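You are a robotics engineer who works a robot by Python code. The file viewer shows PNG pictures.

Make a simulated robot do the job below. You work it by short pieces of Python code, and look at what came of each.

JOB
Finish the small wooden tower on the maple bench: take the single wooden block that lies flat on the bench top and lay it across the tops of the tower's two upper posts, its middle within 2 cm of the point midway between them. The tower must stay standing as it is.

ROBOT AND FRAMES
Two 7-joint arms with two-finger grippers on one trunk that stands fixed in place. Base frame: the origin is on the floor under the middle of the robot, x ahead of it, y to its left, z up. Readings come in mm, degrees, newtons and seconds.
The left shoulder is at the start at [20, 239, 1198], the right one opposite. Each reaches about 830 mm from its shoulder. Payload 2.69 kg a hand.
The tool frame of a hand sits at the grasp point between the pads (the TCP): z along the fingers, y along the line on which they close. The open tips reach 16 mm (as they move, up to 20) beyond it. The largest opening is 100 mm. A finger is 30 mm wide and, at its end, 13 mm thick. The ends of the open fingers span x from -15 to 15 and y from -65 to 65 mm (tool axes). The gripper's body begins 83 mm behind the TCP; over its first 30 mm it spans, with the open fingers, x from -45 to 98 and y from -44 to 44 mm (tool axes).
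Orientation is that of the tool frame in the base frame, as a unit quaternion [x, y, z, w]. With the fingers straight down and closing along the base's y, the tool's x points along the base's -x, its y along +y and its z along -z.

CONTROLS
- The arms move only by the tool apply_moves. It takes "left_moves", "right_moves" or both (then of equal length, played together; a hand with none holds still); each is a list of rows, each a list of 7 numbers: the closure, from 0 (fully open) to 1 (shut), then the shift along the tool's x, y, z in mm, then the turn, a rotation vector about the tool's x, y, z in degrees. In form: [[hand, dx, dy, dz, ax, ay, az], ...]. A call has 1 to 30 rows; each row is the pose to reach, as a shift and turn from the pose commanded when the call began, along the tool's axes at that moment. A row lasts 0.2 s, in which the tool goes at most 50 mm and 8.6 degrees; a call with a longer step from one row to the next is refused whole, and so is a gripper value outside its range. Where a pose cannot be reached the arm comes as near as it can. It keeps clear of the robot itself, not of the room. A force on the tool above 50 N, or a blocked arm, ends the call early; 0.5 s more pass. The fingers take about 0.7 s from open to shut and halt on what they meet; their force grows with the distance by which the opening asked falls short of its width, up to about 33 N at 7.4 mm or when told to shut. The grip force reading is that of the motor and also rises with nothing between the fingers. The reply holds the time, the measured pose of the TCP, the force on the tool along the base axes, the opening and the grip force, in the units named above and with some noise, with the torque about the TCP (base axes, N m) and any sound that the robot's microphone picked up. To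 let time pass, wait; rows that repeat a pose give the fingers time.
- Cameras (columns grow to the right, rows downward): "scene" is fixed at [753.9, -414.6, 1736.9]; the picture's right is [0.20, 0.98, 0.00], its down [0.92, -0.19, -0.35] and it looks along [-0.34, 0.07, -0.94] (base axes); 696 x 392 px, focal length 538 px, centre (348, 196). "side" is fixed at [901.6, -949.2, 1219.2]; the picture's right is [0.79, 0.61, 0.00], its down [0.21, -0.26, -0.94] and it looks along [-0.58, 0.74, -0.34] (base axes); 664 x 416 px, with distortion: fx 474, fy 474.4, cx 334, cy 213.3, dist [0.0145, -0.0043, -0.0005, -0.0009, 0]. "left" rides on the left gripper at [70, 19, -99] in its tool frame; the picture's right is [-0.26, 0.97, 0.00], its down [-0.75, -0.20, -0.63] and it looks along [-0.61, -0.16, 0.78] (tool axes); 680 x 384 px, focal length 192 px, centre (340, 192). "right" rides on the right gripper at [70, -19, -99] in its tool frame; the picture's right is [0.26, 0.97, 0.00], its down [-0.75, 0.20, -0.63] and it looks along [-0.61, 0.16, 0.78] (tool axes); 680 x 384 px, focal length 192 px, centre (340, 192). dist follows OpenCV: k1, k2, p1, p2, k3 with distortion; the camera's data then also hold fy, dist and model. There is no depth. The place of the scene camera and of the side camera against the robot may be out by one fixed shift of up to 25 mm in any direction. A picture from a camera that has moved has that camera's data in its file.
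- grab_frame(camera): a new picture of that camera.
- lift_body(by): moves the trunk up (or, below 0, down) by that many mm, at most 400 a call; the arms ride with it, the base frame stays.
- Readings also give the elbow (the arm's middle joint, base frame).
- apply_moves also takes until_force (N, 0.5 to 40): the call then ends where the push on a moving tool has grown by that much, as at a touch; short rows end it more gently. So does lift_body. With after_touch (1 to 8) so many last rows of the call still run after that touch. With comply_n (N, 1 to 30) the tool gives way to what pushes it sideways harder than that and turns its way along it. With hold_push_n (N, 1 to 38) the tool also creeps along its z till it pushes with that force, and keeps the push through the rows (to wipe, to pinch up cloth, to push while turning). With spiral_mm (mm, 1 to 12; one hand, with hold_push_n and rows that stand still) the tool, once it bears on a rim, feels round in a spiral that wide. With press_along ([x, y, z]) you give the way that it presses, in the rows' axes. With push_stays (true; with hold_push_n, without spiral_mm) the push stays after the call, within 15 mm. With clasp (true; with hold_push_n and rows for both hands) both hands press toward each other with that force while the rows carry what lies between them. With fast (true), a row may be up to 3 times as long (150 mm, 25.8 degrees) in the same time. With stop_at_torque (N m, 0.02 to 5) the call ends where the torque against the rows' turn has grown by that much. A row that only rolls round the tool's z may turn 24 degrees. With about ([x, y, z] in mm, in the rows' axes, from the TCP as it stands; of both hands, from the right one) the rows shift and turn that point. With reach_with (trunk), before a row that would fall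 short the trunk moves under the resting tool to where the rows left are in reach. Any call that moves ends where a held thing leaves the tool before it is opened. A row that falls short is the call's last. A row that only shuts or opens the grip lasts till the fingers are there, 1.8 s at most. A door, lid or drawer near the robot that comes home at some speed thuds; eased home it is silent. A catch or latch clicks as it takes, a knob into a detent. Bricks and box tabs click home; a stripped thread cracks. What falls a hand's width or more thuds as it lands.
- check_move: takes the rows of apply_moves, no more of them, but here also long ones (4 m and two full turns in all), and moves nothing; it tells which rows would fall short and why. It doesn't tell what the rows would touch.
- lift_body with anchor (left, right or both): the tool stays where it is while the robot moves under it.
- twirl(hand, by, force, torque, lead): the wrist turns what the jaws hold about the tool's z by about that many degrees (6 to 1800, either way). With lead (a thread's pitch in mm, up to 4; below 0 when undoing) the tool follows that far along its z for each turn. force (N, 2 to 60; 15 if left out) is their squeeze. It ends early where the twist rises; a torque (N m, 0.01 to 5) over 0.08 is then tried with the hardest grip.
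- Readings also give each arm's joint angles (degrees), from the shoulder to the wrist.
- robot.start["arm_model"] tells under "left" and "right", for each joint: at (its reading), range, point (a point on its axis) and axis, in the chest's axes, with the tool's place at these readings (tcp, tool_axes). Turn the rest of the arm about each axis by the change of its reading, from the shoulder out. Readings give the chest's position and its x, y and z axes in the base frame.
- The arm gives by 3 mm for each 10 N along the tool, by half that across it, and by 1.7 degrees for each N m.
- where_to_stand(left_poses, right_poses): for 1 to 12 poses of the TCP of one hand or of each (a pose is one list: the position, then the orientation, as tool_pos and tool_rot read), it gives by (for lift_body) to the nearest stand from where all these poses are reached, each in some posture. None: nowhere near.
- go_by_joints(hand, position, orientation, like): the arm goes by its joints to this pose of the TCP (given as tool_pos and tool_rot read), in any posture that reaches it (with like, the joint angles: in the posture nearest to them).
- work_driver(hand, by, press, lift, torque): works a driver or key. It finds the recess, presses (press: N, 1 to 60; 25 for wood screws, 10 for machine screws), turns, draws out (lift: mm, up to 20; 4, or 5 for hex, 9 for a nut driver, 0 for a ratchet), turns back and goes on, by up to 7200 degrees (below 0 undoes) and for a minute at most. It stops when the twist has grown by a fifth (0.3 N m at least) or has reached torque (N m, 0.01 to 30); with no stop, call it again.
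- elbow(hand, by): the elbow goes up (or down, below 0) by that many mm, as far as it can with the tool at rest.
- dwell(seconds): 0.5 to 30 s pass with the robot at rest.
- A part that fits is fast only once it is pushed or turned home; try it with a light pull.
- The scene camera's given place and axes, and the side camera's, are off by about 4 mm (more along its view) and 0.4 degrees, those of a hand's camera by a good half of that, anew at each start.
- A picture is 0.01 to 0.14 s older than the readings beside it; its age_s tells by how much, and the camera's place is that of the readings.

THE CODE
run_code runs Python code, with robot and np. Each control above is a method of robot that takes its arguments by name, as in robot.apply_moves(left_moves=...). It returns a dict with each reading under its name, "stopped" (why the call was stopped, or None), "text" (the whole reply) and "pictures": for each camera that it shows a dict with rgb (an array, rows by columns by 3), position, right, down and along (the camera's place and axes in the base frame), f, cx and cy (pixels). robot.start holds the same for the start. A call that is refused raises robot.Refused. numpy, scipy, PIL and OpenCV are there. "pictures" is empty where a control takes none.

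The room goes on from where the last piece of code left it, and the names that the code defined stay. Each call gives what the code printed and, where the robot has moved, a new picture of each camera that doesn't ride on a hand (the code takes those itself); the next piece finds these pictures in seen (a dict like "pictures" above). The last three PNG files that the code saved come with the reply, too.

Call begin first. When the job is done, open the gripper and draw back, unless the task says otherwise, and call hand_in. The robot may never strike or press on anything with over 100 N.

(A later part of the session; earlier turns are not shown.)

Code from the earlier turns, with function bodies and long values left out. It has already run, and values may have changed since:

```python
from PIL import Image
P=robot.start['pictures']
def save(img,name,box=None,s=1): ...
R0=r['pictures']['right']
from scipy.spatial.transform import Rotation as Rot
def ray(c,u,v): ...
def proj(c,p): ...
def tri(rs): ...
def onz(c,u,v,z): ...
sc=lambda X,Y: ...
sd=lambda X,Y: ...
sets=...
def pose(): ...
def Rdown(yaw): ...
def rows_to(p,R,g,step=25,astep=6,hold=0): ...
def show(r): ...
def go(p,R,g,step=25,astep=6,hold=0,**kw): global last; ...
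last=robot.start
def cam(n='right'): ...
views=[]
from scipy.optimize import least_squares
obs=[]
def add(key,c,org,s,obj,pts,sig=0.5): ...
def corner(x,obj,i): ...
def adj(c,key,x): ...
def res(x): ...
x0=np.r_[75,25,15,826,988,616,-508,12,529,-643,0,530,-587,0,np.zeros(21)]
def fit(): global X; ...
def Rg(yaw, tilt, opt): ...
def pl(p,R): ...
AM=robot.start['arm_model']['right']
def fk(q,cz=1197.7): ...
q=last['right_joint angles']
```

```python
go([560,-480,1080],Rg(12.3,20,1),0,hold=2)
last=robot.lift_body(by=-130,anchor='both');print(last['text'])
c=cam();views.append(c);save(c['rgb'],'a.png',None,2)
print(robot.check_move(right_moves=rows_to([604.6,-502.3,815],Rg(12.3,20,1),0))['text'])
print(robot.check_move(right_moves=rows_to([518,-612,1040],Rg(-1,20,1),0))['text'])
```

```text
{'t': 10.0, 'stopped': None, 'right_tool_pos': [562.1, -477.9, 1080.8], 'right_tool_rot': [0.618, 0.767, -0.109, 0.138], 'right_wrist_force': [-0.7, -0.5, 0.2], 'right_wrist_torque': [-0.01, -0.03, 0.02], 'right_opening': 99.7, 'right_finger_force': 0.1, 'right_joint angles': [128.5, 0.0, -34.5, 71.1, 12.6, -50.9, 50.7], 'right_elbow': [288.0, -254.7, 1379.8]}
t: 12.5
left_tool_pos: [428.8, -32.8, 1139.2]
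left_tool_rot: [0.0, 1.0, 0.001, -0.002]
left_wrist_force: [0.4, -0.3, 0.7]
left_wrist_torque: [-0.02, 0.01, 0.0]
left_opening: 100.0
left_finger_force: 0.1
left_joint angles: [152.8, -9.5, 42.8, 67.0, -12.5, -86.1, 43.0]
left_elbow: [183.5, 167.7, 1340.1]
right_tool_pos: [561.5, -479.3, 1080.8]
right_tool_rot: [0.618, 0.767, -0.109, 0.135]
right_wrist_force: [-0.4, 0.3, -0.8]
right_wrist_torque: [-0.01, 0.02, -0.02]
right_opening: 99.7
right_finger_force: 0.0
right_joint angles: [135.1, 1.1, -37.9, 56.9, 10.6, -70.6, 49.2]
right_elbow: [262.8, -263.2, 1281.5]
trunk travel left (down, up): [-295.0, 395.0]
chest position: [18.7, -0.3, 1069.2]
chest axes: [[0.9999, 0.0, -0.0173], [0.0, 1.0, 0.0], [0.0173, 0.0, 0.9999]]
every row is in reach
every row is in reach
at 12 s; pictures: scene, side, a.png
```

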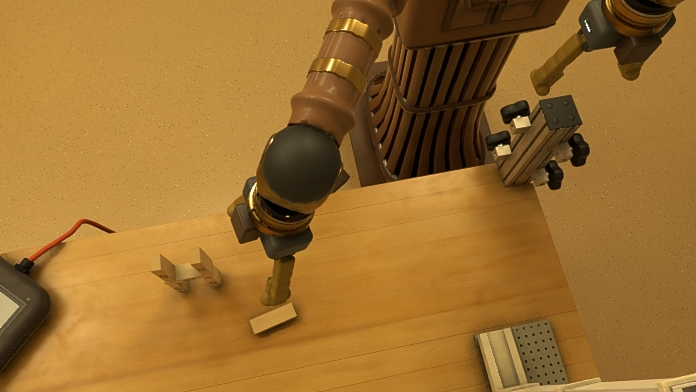

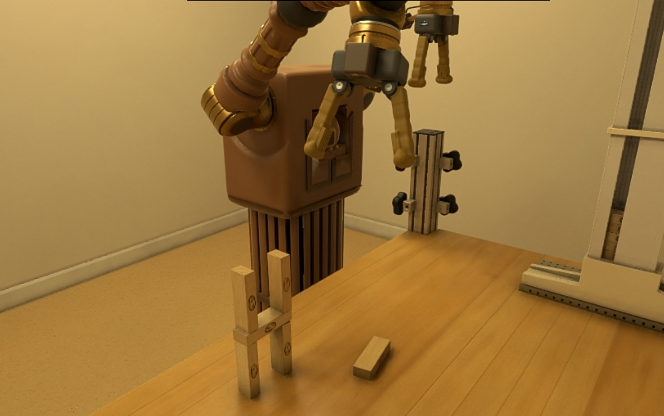

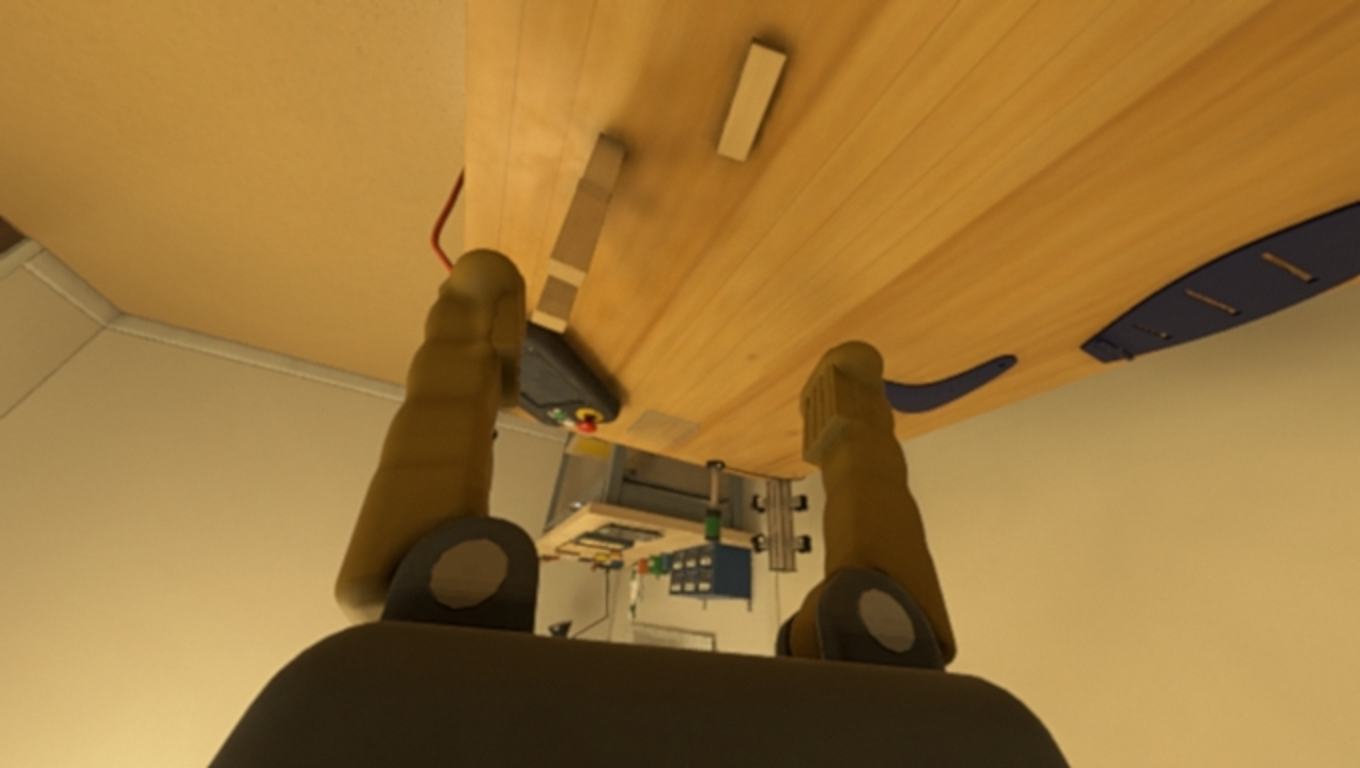

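```python
from PIL import ImageDraw
def overlay(c,key,name,box,s,extra=[]):
    im=Image.fromarray(np.asarray(c['rgb']).astype(np.uint8)).crop(box);im=im.resize((im.width*s,im.height*s),Image.BICUBIC)
    d=ImageDraw.Draw(im);ca=adj(c,key,X)
    for o in ('blk','p1','p2'):
        for i in range(4):
            u=(proj(ca,corner(X,o,i))-box[:2])*s;d.ellipse([u[0]-2,u[1]-2,u[0]+2,u[1]+2],fill=(255,0,0))
    for p in extra:
        u=(proj(ca,p)-box[:2])*s;d.ellipse([u[0]-2,u[1]-2,u[0]+2,u[1]+2],fill=(0,255,255))
    im.save(name)
overlay(views[3],'h','a.png',(240,5,420,175),6)
RG=Rg(12.3,20,1);zt=RG.apply([0,0,1])
G=np.array([604.6,-502.3,820.])
go(G-90*zt,RG,0.45,step=20,hold=3)
c=cam();views.append(c);overlay(c,'h','b.png',(140,20,440,260),4)
```

```text
{'t': 15.2, 'stopped': None, 'right_tool_pos': [599.0, -474.0, 903.0], 'right_tool_rot': [0.618, 0.767, -0.11, 0.135], 'right_wrist_force': [-0.1, 0.7, 0.8], 'right_wrist_torque': [-0.01, 0.0, -0.03], 'right_opening': 55.4, 'right_finger_force': 0.2, 'right_joint angles': [117.9, 2.2, -33.4, 58.1, 13.4, -53.5, 54.7], 'right_elbow': [316.2, -265.6, 1198.4]}
at 15 s; pictures: scene, side, a.png, b.png
```

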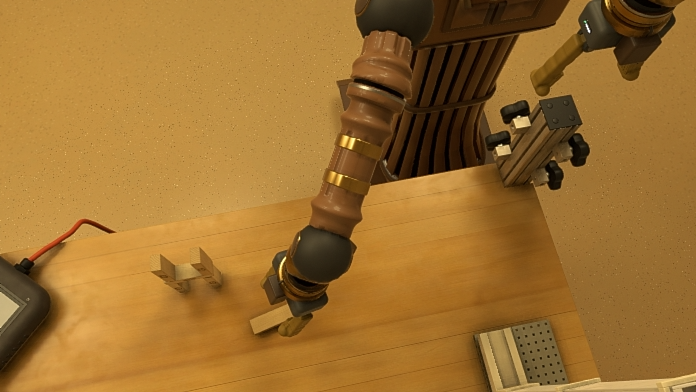

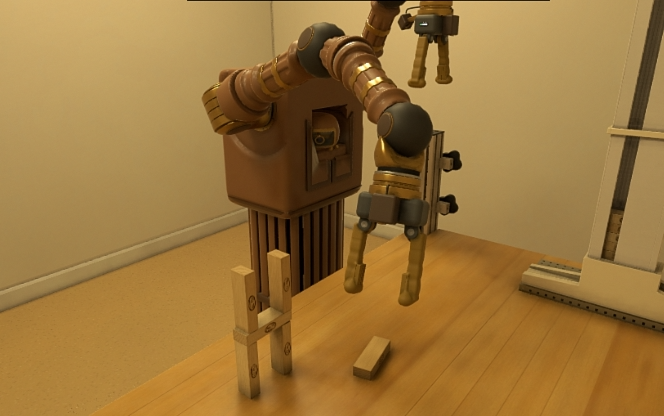

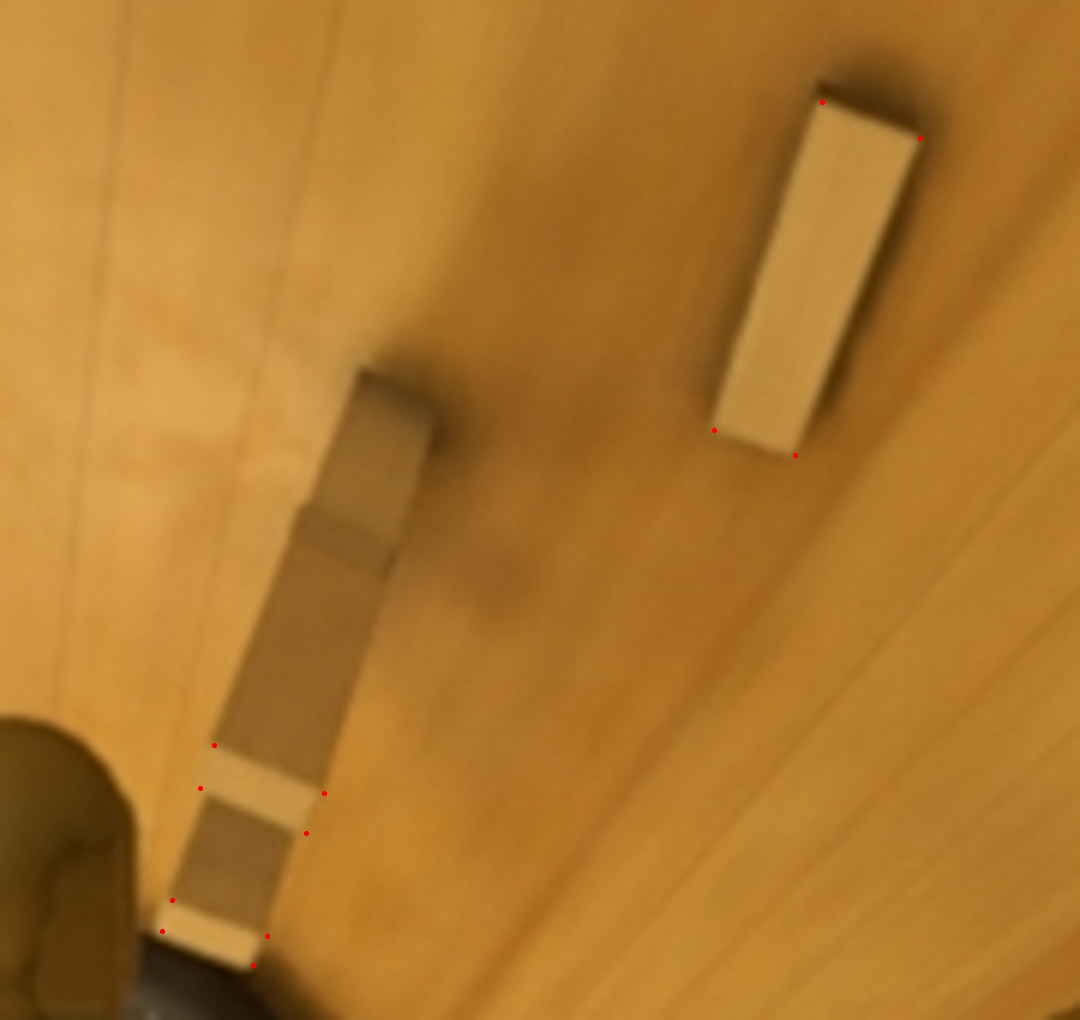

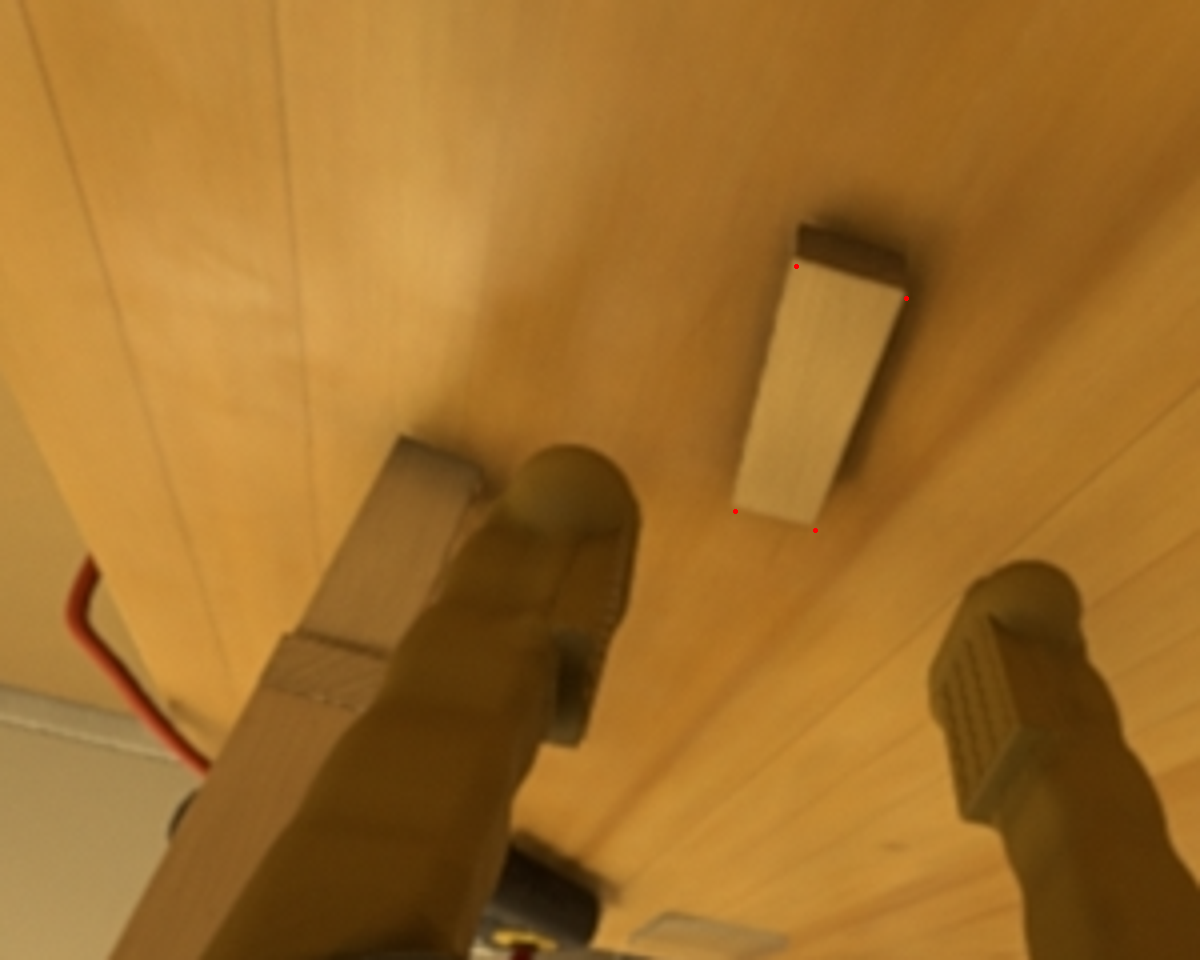

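```python
add('h',views[3],(240,5),6,'blk',[(712,427),(818,98),(921,135),(795,455)])
add('h',views[3],(240,5),6,'p2',[(197,785),(214,743),(325,793),(305,833)])
add('h',views[3],(240,5),6,'p1',[(156,931),(171,899),(267,937),(252,968)])
add('h',views[4],(140,20),4,'blk',[(733,505),(795,258),(906,291),(815,524),None,(802,222),(905,254)])
fit()
RG=Rg(X[7],20,1);zt=RG.apply([0,0,1])
# pad contact near the block's middle: TCP ~19 mm above bench, shifted to +u so that the pad tip lies at the middle
u=np.array([-np.sin(np.radians(X[7])),np.cos(np.radians(X[7])),0])
G=np.array([X[5],X[6],X[3]+20])+u*2
print(G)
go(G-30*zt,RG,0.58,step=12,hold=3)
c=cam();views.append(c);overlay(c,'h','a.png',(240,70,440,270),5)
s=robot.grab_frame(camera='side')['pictures']['side'];save(s['rgb'],'b.png',(310,270,450,400),7)
```

```text
LWT zb zt [ 74.8  24.1  14.1 799.6 963.8] [0.3 0.2 0.2 1.6 1.5]
blk [ 604.2 -501.6   12.2] [0.4 0.5 0.2]
p1 [ 517.6 -640.3   -2.2] [0.4 0.5 0.6]
p2 [ 518.1 -584.1   -2.7]
h [ 0.23  0.39  0.11 -0.07  0.03  0.11] scene [ 3.31  0.21  0.33  0.11  0.47 -0.23] side [-2.92  1.21 -1.64 -0.1  -0.21  0.18] shift [ -5.8  -1.6 -15.5]
rms 0.5811612671962793 1.9875539931096
[ 603.76214022 -499.6741836   819.62454999]
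{'t': 16.9, 'stopped': None, 'right_tool_pos': [600.4, -488.2, 850.0], 'right_tool_rot': [0.618, 0.766, -0.112, 0.135], 'right_wrist_force': [-0.7, 0.4, -0.5], 'right_wrist_torque': [0.0, 0.01, 0.04], 'right_opening': 42.1, 'right_finger_force': 0.1, 'right_joint angles': [111.2, 5.0, -32.4, 54.5, 13.8, -49.9, 55.1], 'right_elbow': [327.6, -283.1, 1163.5]}
at 17 s; pictures: scene, side, a.png, b.png
```

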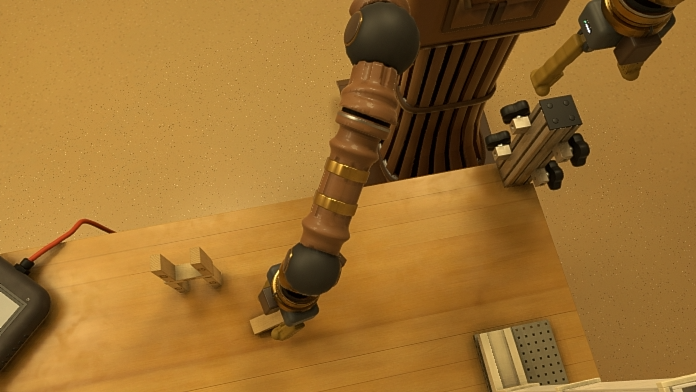

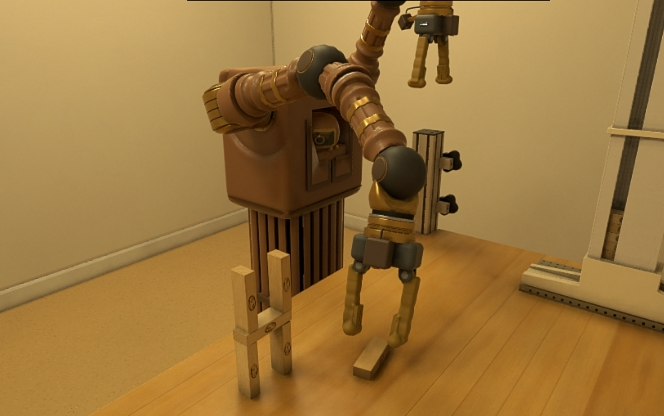

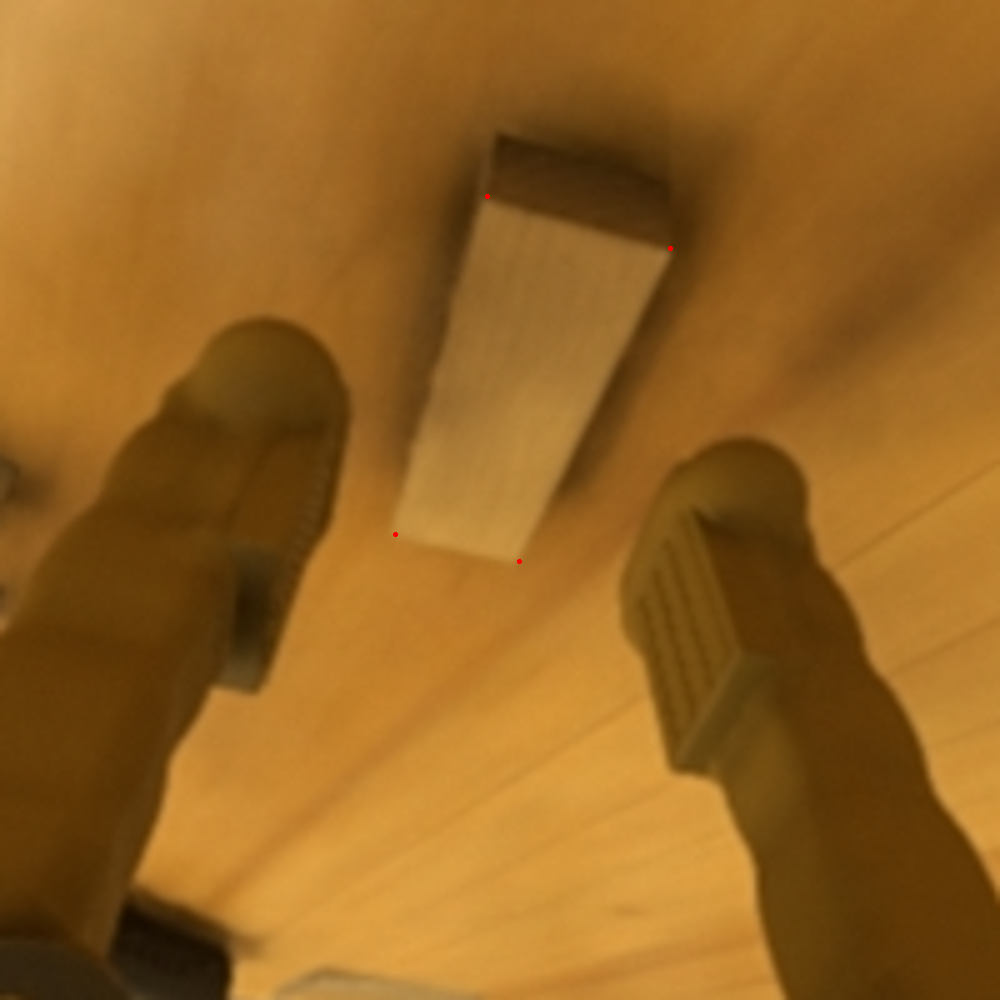

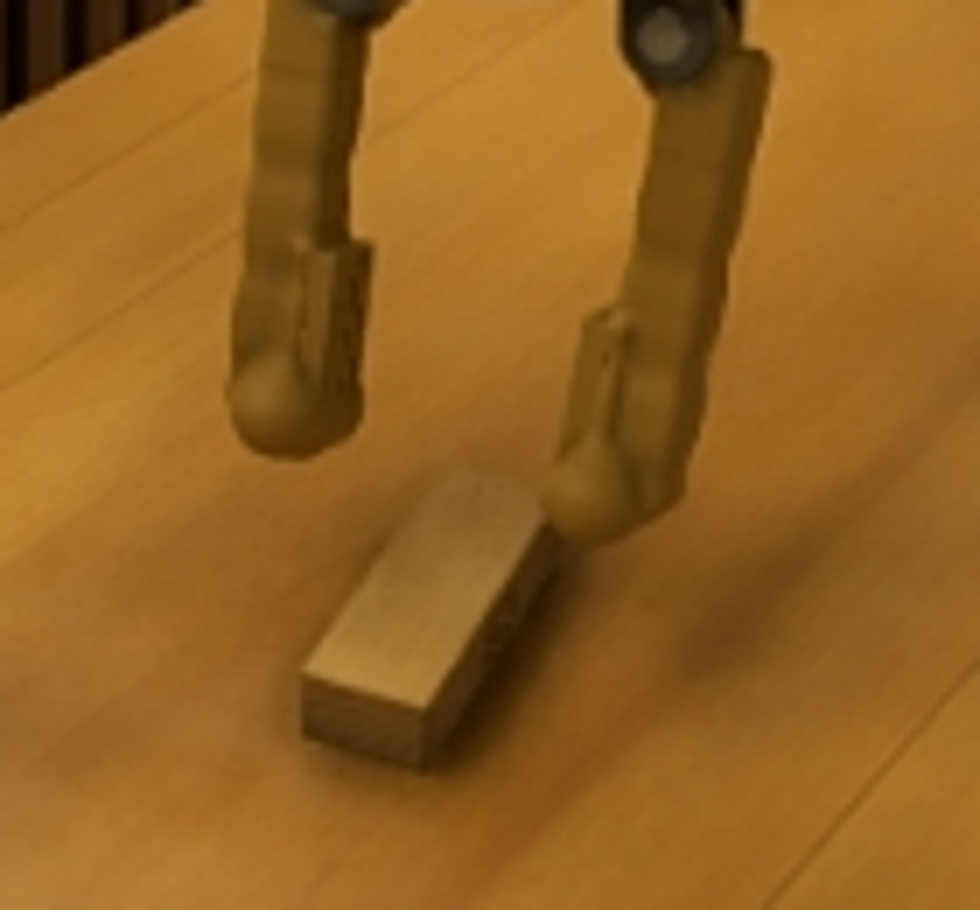

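```python
add('h',views[5],(240,70),5,'blk',[(394,531),(487,196),(671,251),(519,562),None,(498,134),(668,182)])
fit()
TILT=12
RG=Rg(X[7],TILT,1)
G=np.array([X[5],X[6],X[3]+20])+u*2
t1=robot.check_move(right_moves=rows_to(G-[0,0,6],RG,0.58))['text'];print(t1)
print(robot.check_move(right_moves=rows_to([518,-612,1020],Rg(-1,TILT,1),0.58))['text'])
if 'every row' in t1:
    go(G+[0,0,22],RG,0.58,step=8,astep=3,hold=3)
    print(G, pose()[0]-G, (pose()[1]*RG.inv()).as_rotvec(degrees=True))
```

```text
LWT zb zt [ 74.8  24.1  14.1 799.6 963.8] [0.3 0.2 0.2 1.6 1.5]
blk [ 604.2 -501.7   12.2] [0.4 0.4 0.2]
p1 [ 517.5 -640.3   -2.2] [0.4 0.4 0.6]
p2 [ 518.1 -584.1   -2.7]
h [ 0.37  0.28  0.01 -0.09  0.01  0.09] scene [ 3.32  0.27  0.3   0.11  0.48 -0.22] side [-2.98  1.2  -1.6  -0.1  -0.19  0.19] shift [ -6.   -1.7 -15.5]
rms 0.5944457936611456 1.9595941068050706
every row is in reach
every row is in reach
{'t': 18.2, 'stopped': None, 'right_tool_pos': [605.8, -498.2, 841.4], 'right_tool_rot': [0.626, 0.773, -0.063, 0.079], 'right_wrist_force': [-0.4, -0.6, 0.2], 'right_wrist_torque': [0.01, -0.01, 0.04], 'right_opening': 42.1, 'right_finger_force': 0.1, 'right_joint angles': [107.0, 12.8, -28.4, 41.6, 16.0, -59.9, 51.5], 'right_elbow': [326.0, -324.7, 1136.6]}
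[ 603.76541048 -499.70338622  819.63710803] [ 2.03458952  1.50338622 21.76289197] [ 0.40869927 -0.0009888  -0.16344694]
at 18 s; pictures: scene, side
```

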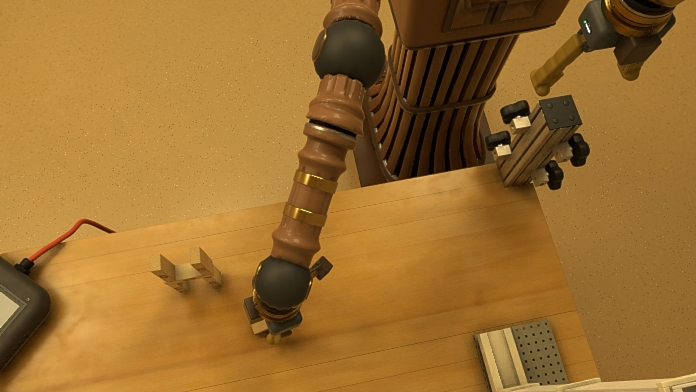

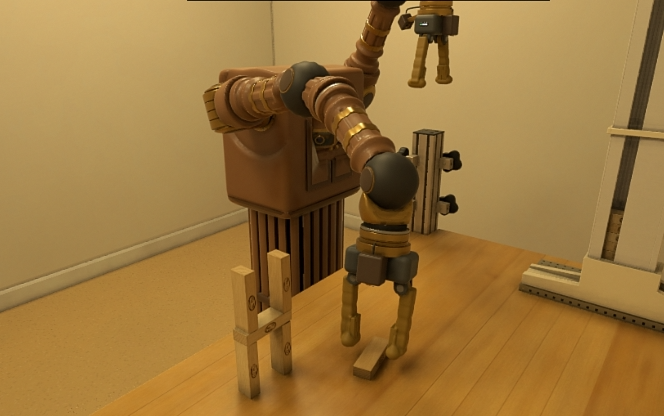

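```python
go(G+[0,0,7],RG,0.58,step=4,hold=2,until_force=4)
if not last['stopped']:
    go(G+[0,0,-7],RG,0.58,step=1,until_force=3)
print(last['text'])
c=cam();overlay(c,'h','a.png',(240,90,440,290),5)
s=robot.grab_frame(camera='side')['pictures']['side'];save(s['rgb'],'b.png',(310,270,450,400),7)
```

```text
{'t': 19.7, 'stopped': None, 'right_tool_pos': [603.3, -501.7, 825.7], 'right_tool_rot': [0.625, 0.773, -0.066, 0.084], 'right_wrist_force': [-0.1, -0.1, -0.1], 'right_wrist_torque': [0.03, -0.01, -0.02], 'right_opening': 42.1, 'right_finger_force': 0.1, 'right_joint angles': [106.1, 12.7, -28.2, 43.0, 16.0, -57.4, 51.4], 'right_elbow': [327.1, -322.1, 1130.4]}
{'t': 22.0, 'stopped': "stopped in row 9 (right hand): the force on the tool changed by as much as was asked; the commanded pose now lies on the row's line, as far along as the tool got", 'right_tool_pos': [603.8, -500.7, 821.4], 'right_tool_rot': [0.625, 0.774, -0.064, 0.08], 'right_wrist_force': [-1.0, 1.0, 1.5], 'right_wrist_torque': [0.03, 0.06, -0.05], 'right_opening': 42.1, 'right_finger_force': 0.1, 'right_joint angles': [105.3, 13.0, -27.8, 42.0, 16.2, -57.9, 51.5], 'right_elbow': [330.3, -327.0, 1127.7]}
t: 22.0
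left_tool_pos: [428.7, -33.6, 1139.0]
left_tool_rot: [0.0, 1.0, 0.001, -0.002]
left_wrist_force: [-0.5, 0.2, 0.3]
left_wrist_torque: [0.0, 0.01, 0.02]
left_opening: 100.0
left_finger_force: 0.1
left_joint angles: [152.8, -9.5, 42.8, 67.2, -12.5, -86.0, 43.1]
left_elbow: [183.5, 167.7, 1340.1]
right_tool_pos: [603.8, -500.7, 821.4]
right_tool_rot: [0.625, 0.774, -0.064, 0.08]
right_wrist_force: [-1.0, 1.0, 1.5]
right_wrist_torque: [0.03, 0.06, -0.05]
right_opening: 42.1
right_finger_force: 0.1
right_joint angles: [105.3, 13.0, -27.8, 42.0, 16.2, -57.9, 51.5]
right_elbow: [330.3, -327.0, 1127.7]
right joints allow a turn about the tool's z of: [120.0, -240.0]
trunk travel left (down, up): [-296.0, 394.0]
chest position: [18.6, -0.1, 1069.1]
chest axes: [[0.9999, 0.0, -0.0172], [0.0, 1.0, -0.0001], [0.0172, 0.0001, 0.9999]]
stopped in row 9 (right hand): the force on the tool changed by as much as was asked; the commanded pose now lies on the row's line, as far along as the tool got
at 22 s; pictures: scene, side, a.png, b.png
```

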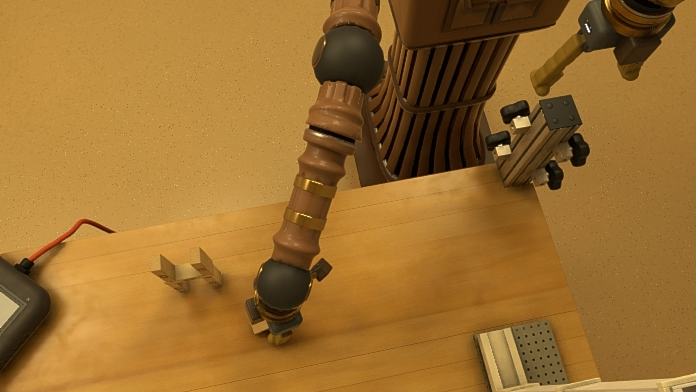

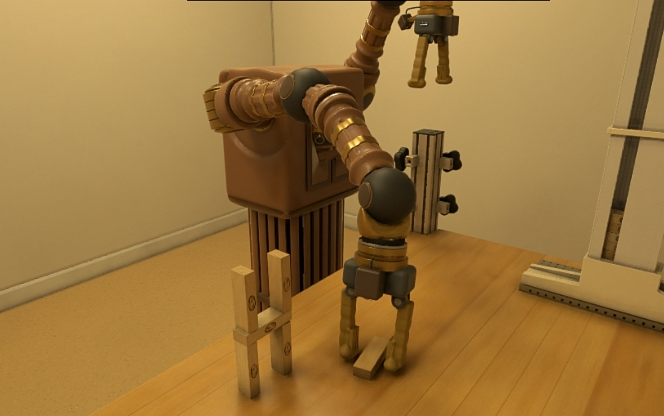

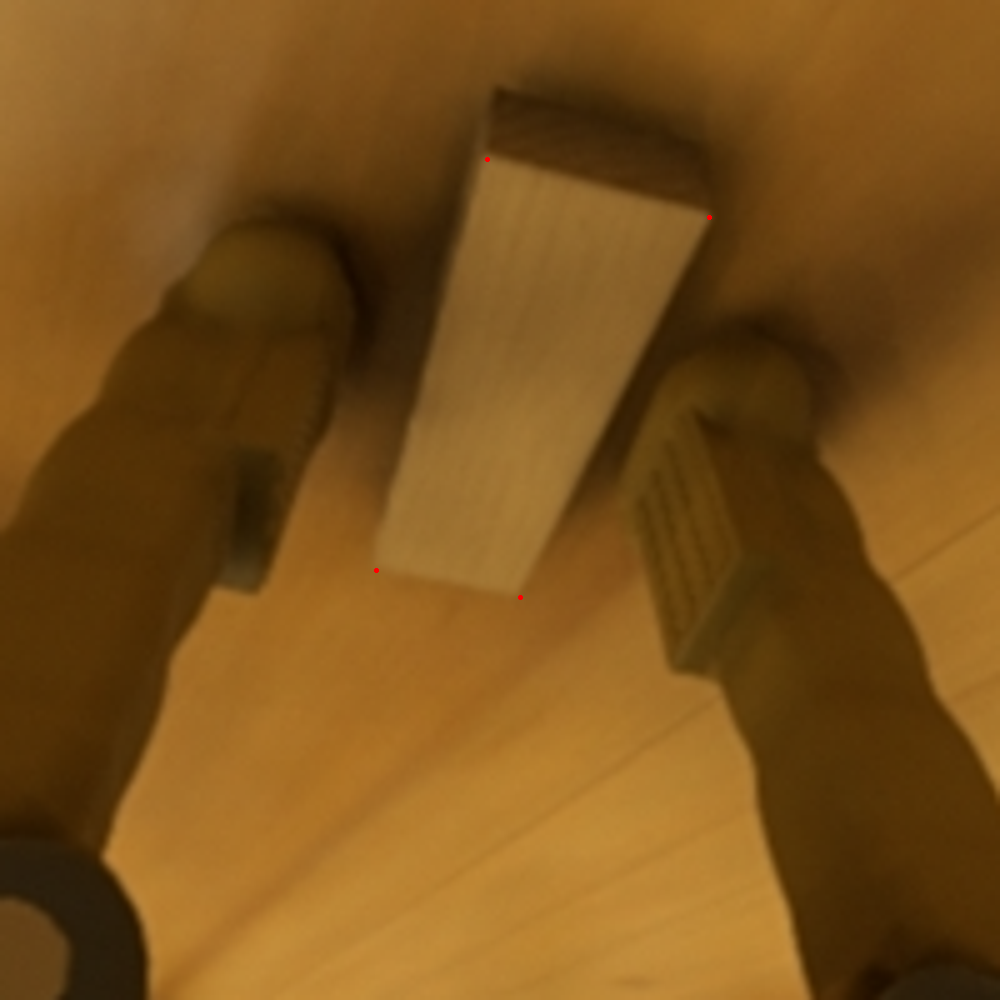

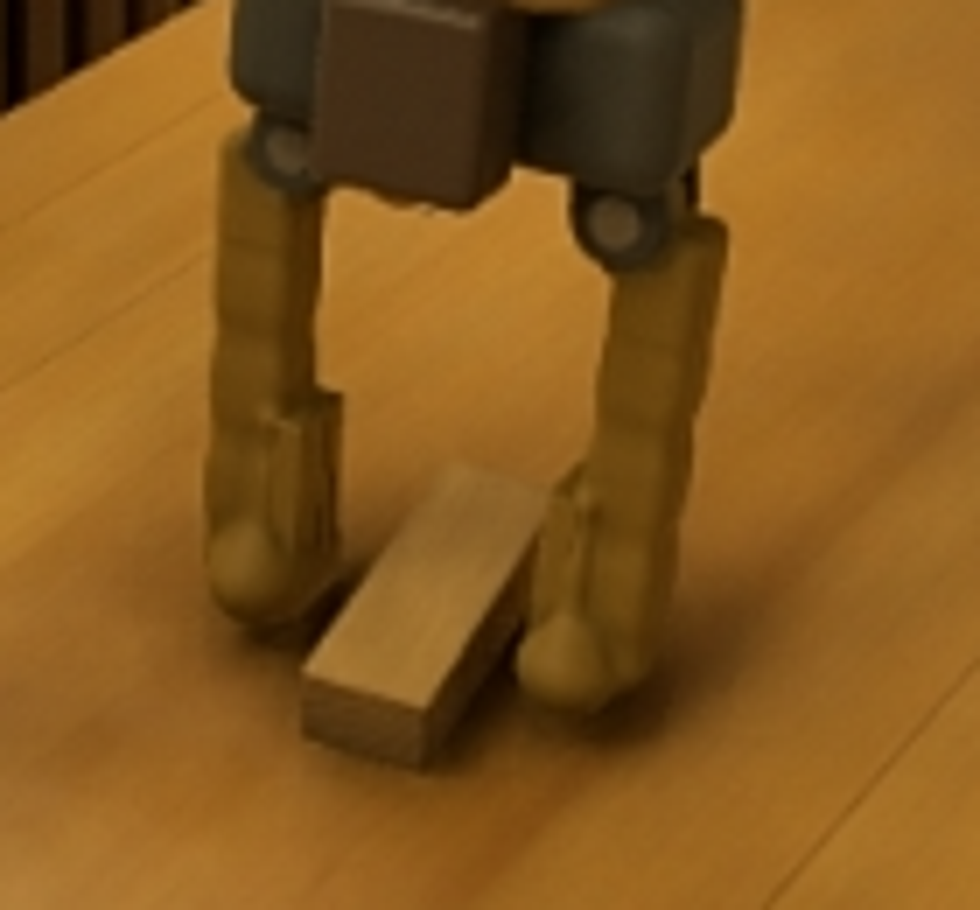

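```python
def rel(d,g,n=1,hold=0,rv=(0,0,0),**kw):
    global last
    R=pose()[1];dd=R.inv().apply(np.array(d,float));a=R.inv().apply(np.array(rv,float))
    rows=[[float(x) for x in [g,*(dd*i/n),*(a*i/n)]] for i in range(1,n+1)];rows+=[rows[-1]]*hold
    last=robot.apply_moves(right_moves=rows,**kw);show(last);return last
rel([0,0,1.3],0.58,1,2)
last=robot.apply_moves(right_moves=[[g,0,0,0,0,0,0] for g in (0.62,0.66,0.70,0.74,0.78,0.81,0.81,0.81,0.81)]);show(last)
cG=cam();LG=last;overlay(cG,'h','a.png',(240,90,440,290),5)
s=robot.grab_frame(camera='side')['pictures']['side'];save(s['rgb'],'b.png',(310,270,450,400),7)
```

```text
{'t': 22.7, 'stopped': None, 'right_tool_pos': [602.4, -501.2, 820.7], 'right_tool_rot': [0.626, 0.773, -0.063, 0.081], 'right_wrist_force': [0.1, 0.5, 0.4], 'right_wrist_torque': [0.01, -0.02, -0.02], 'right_opening': 42.1, 'right_finger_force': 0.1, 'right_joint angles': [105.4, 13.1, -27.8, 42.2, 16.2, -57.7, 51.4], 'right_elbow': [326.2, -322.5, 1127.8]}
{'t': 26.4, 'stopped': None, 'right_tool_pos': [604.6, -501.6, 822.5], 'right_tool_rot': [0.625, 0.774, -0.067, 0.078], 'right_wrist_force': [-0.2, 0.9, 1.0], 'right_wrist_torque': [-0.01, -0.03, -0.01], 'right_opening': 25.0, 'right_finger_force': 21.0, 'right_joint angles': [104.6, 13.2, -27.9, 40.3, 15.9, -59.2, 51.8], 'right_elbow': [329.2, -326.5, 1125.0]}
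at 26 s; pictures: scene, side, a.png, b.png
```

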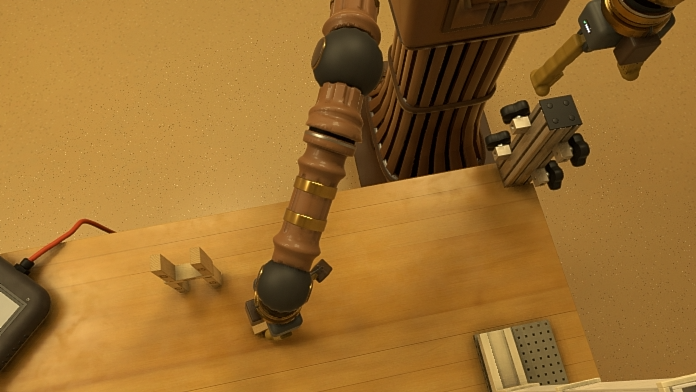

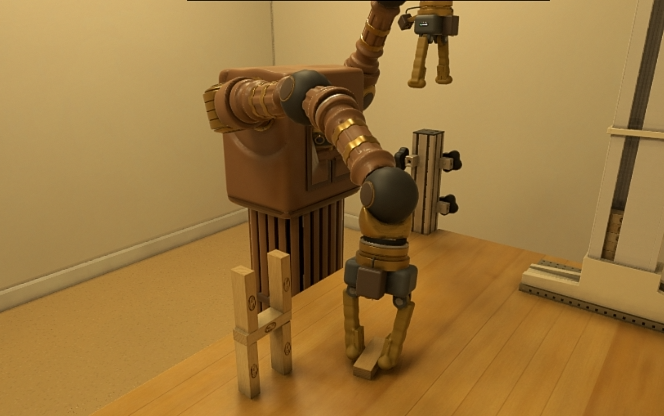

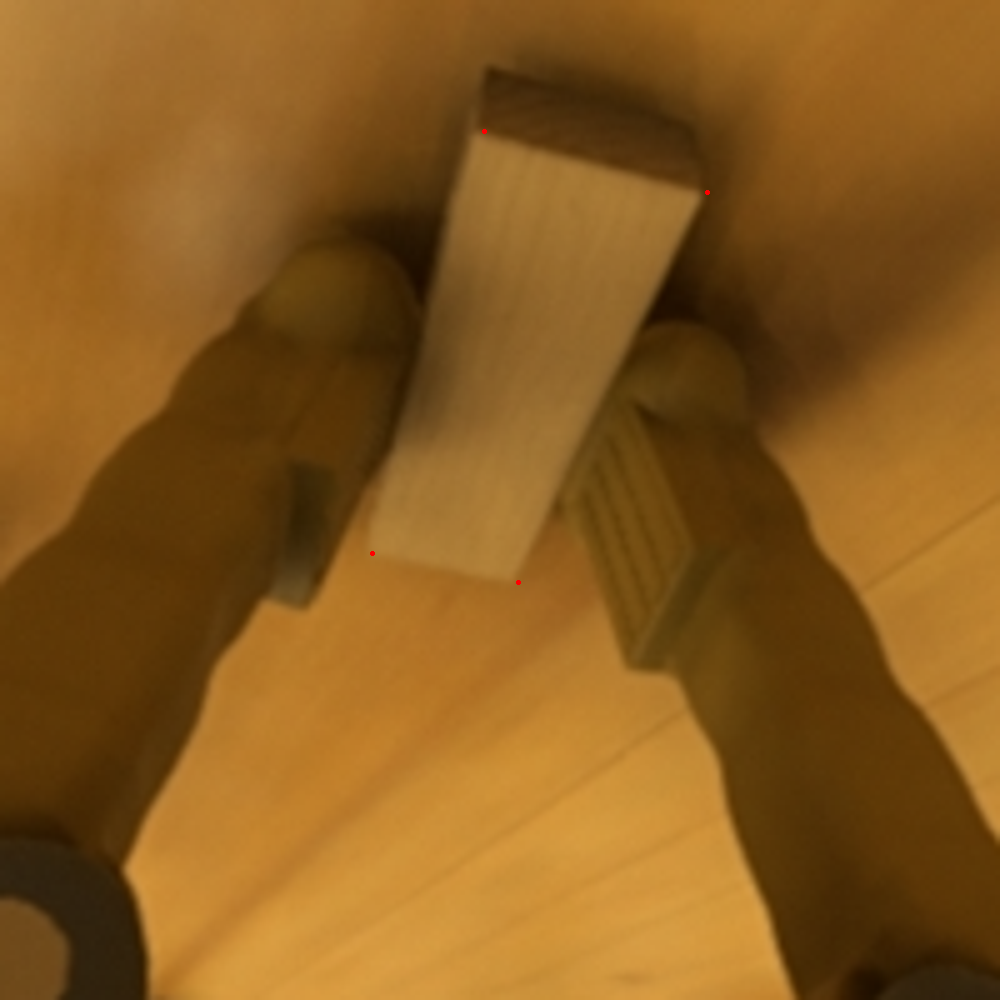

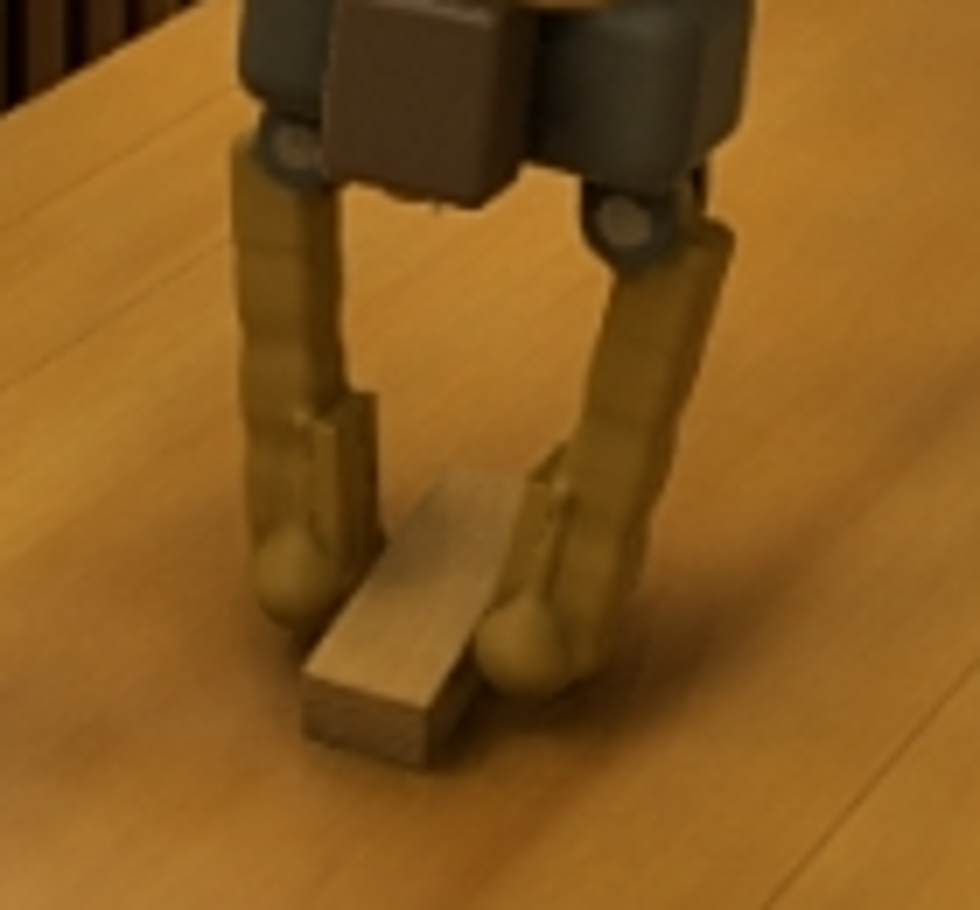

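```python
pG,RGm=pose()
rel([0,0,30],0.81,6,2)
c1=cam();save(c1['rgb'],'a.png',(240,90,440,290),5)
go([595,-495,1020],RG,0.81,step=15,hold=3)
c2=cam();save(c2['rgb'],'b.png',(240,90,440,290),5)
s=robot.grab_frame(camera='side')['pictures']['side'];save(s['rgb'],'c.png',(220,140,440,320),5)
```

```text
{'t': 28.1, 'stopped': None, 'right_tool_pos': [603.2, -500.3, 851.8], 'right_tool_rot': [0.624, 0.775, -0.067, 0.079], 'right_wrist_force': [0.1, -0.4, 0.2], 'right_wrist_torque': [0.05, 0.0, 0.0], 'right_opening': 25.0, 'right_finger_force': 21.3, 'right_joint angles': [108.6, 12.6, -28.6, 42.7, 15.2, -60.6, 51.3], 'right_elbow': [322.9, -323.2, 1143.2]}
{'t': 30.9, 'stopped': 'stopped in row 12 (right hand): the held thing left the tool; the commanded pose is now the measured one', 'right_tool_pos': [595.2, -495.3, 988.9], 'right_tool_rot': [0.625, 0.774, -0.066, 0.081], 'right_wrist_force': [0.3, -0.1, -0.2], 'right_wrist_torque': [0.01, 0.03, 0.02], 'right_opening': 17.4, 'right_finger_force': 0.0, 'right_joint angles': [121.6, 11.4, -31.1, 41.2, 11.9, -73.9, 50.7], 'right_elbow': [302.2, -316.2, 1213.6]}
at 31 s; pictures: scene, side, a.png, b.png, c.png
```

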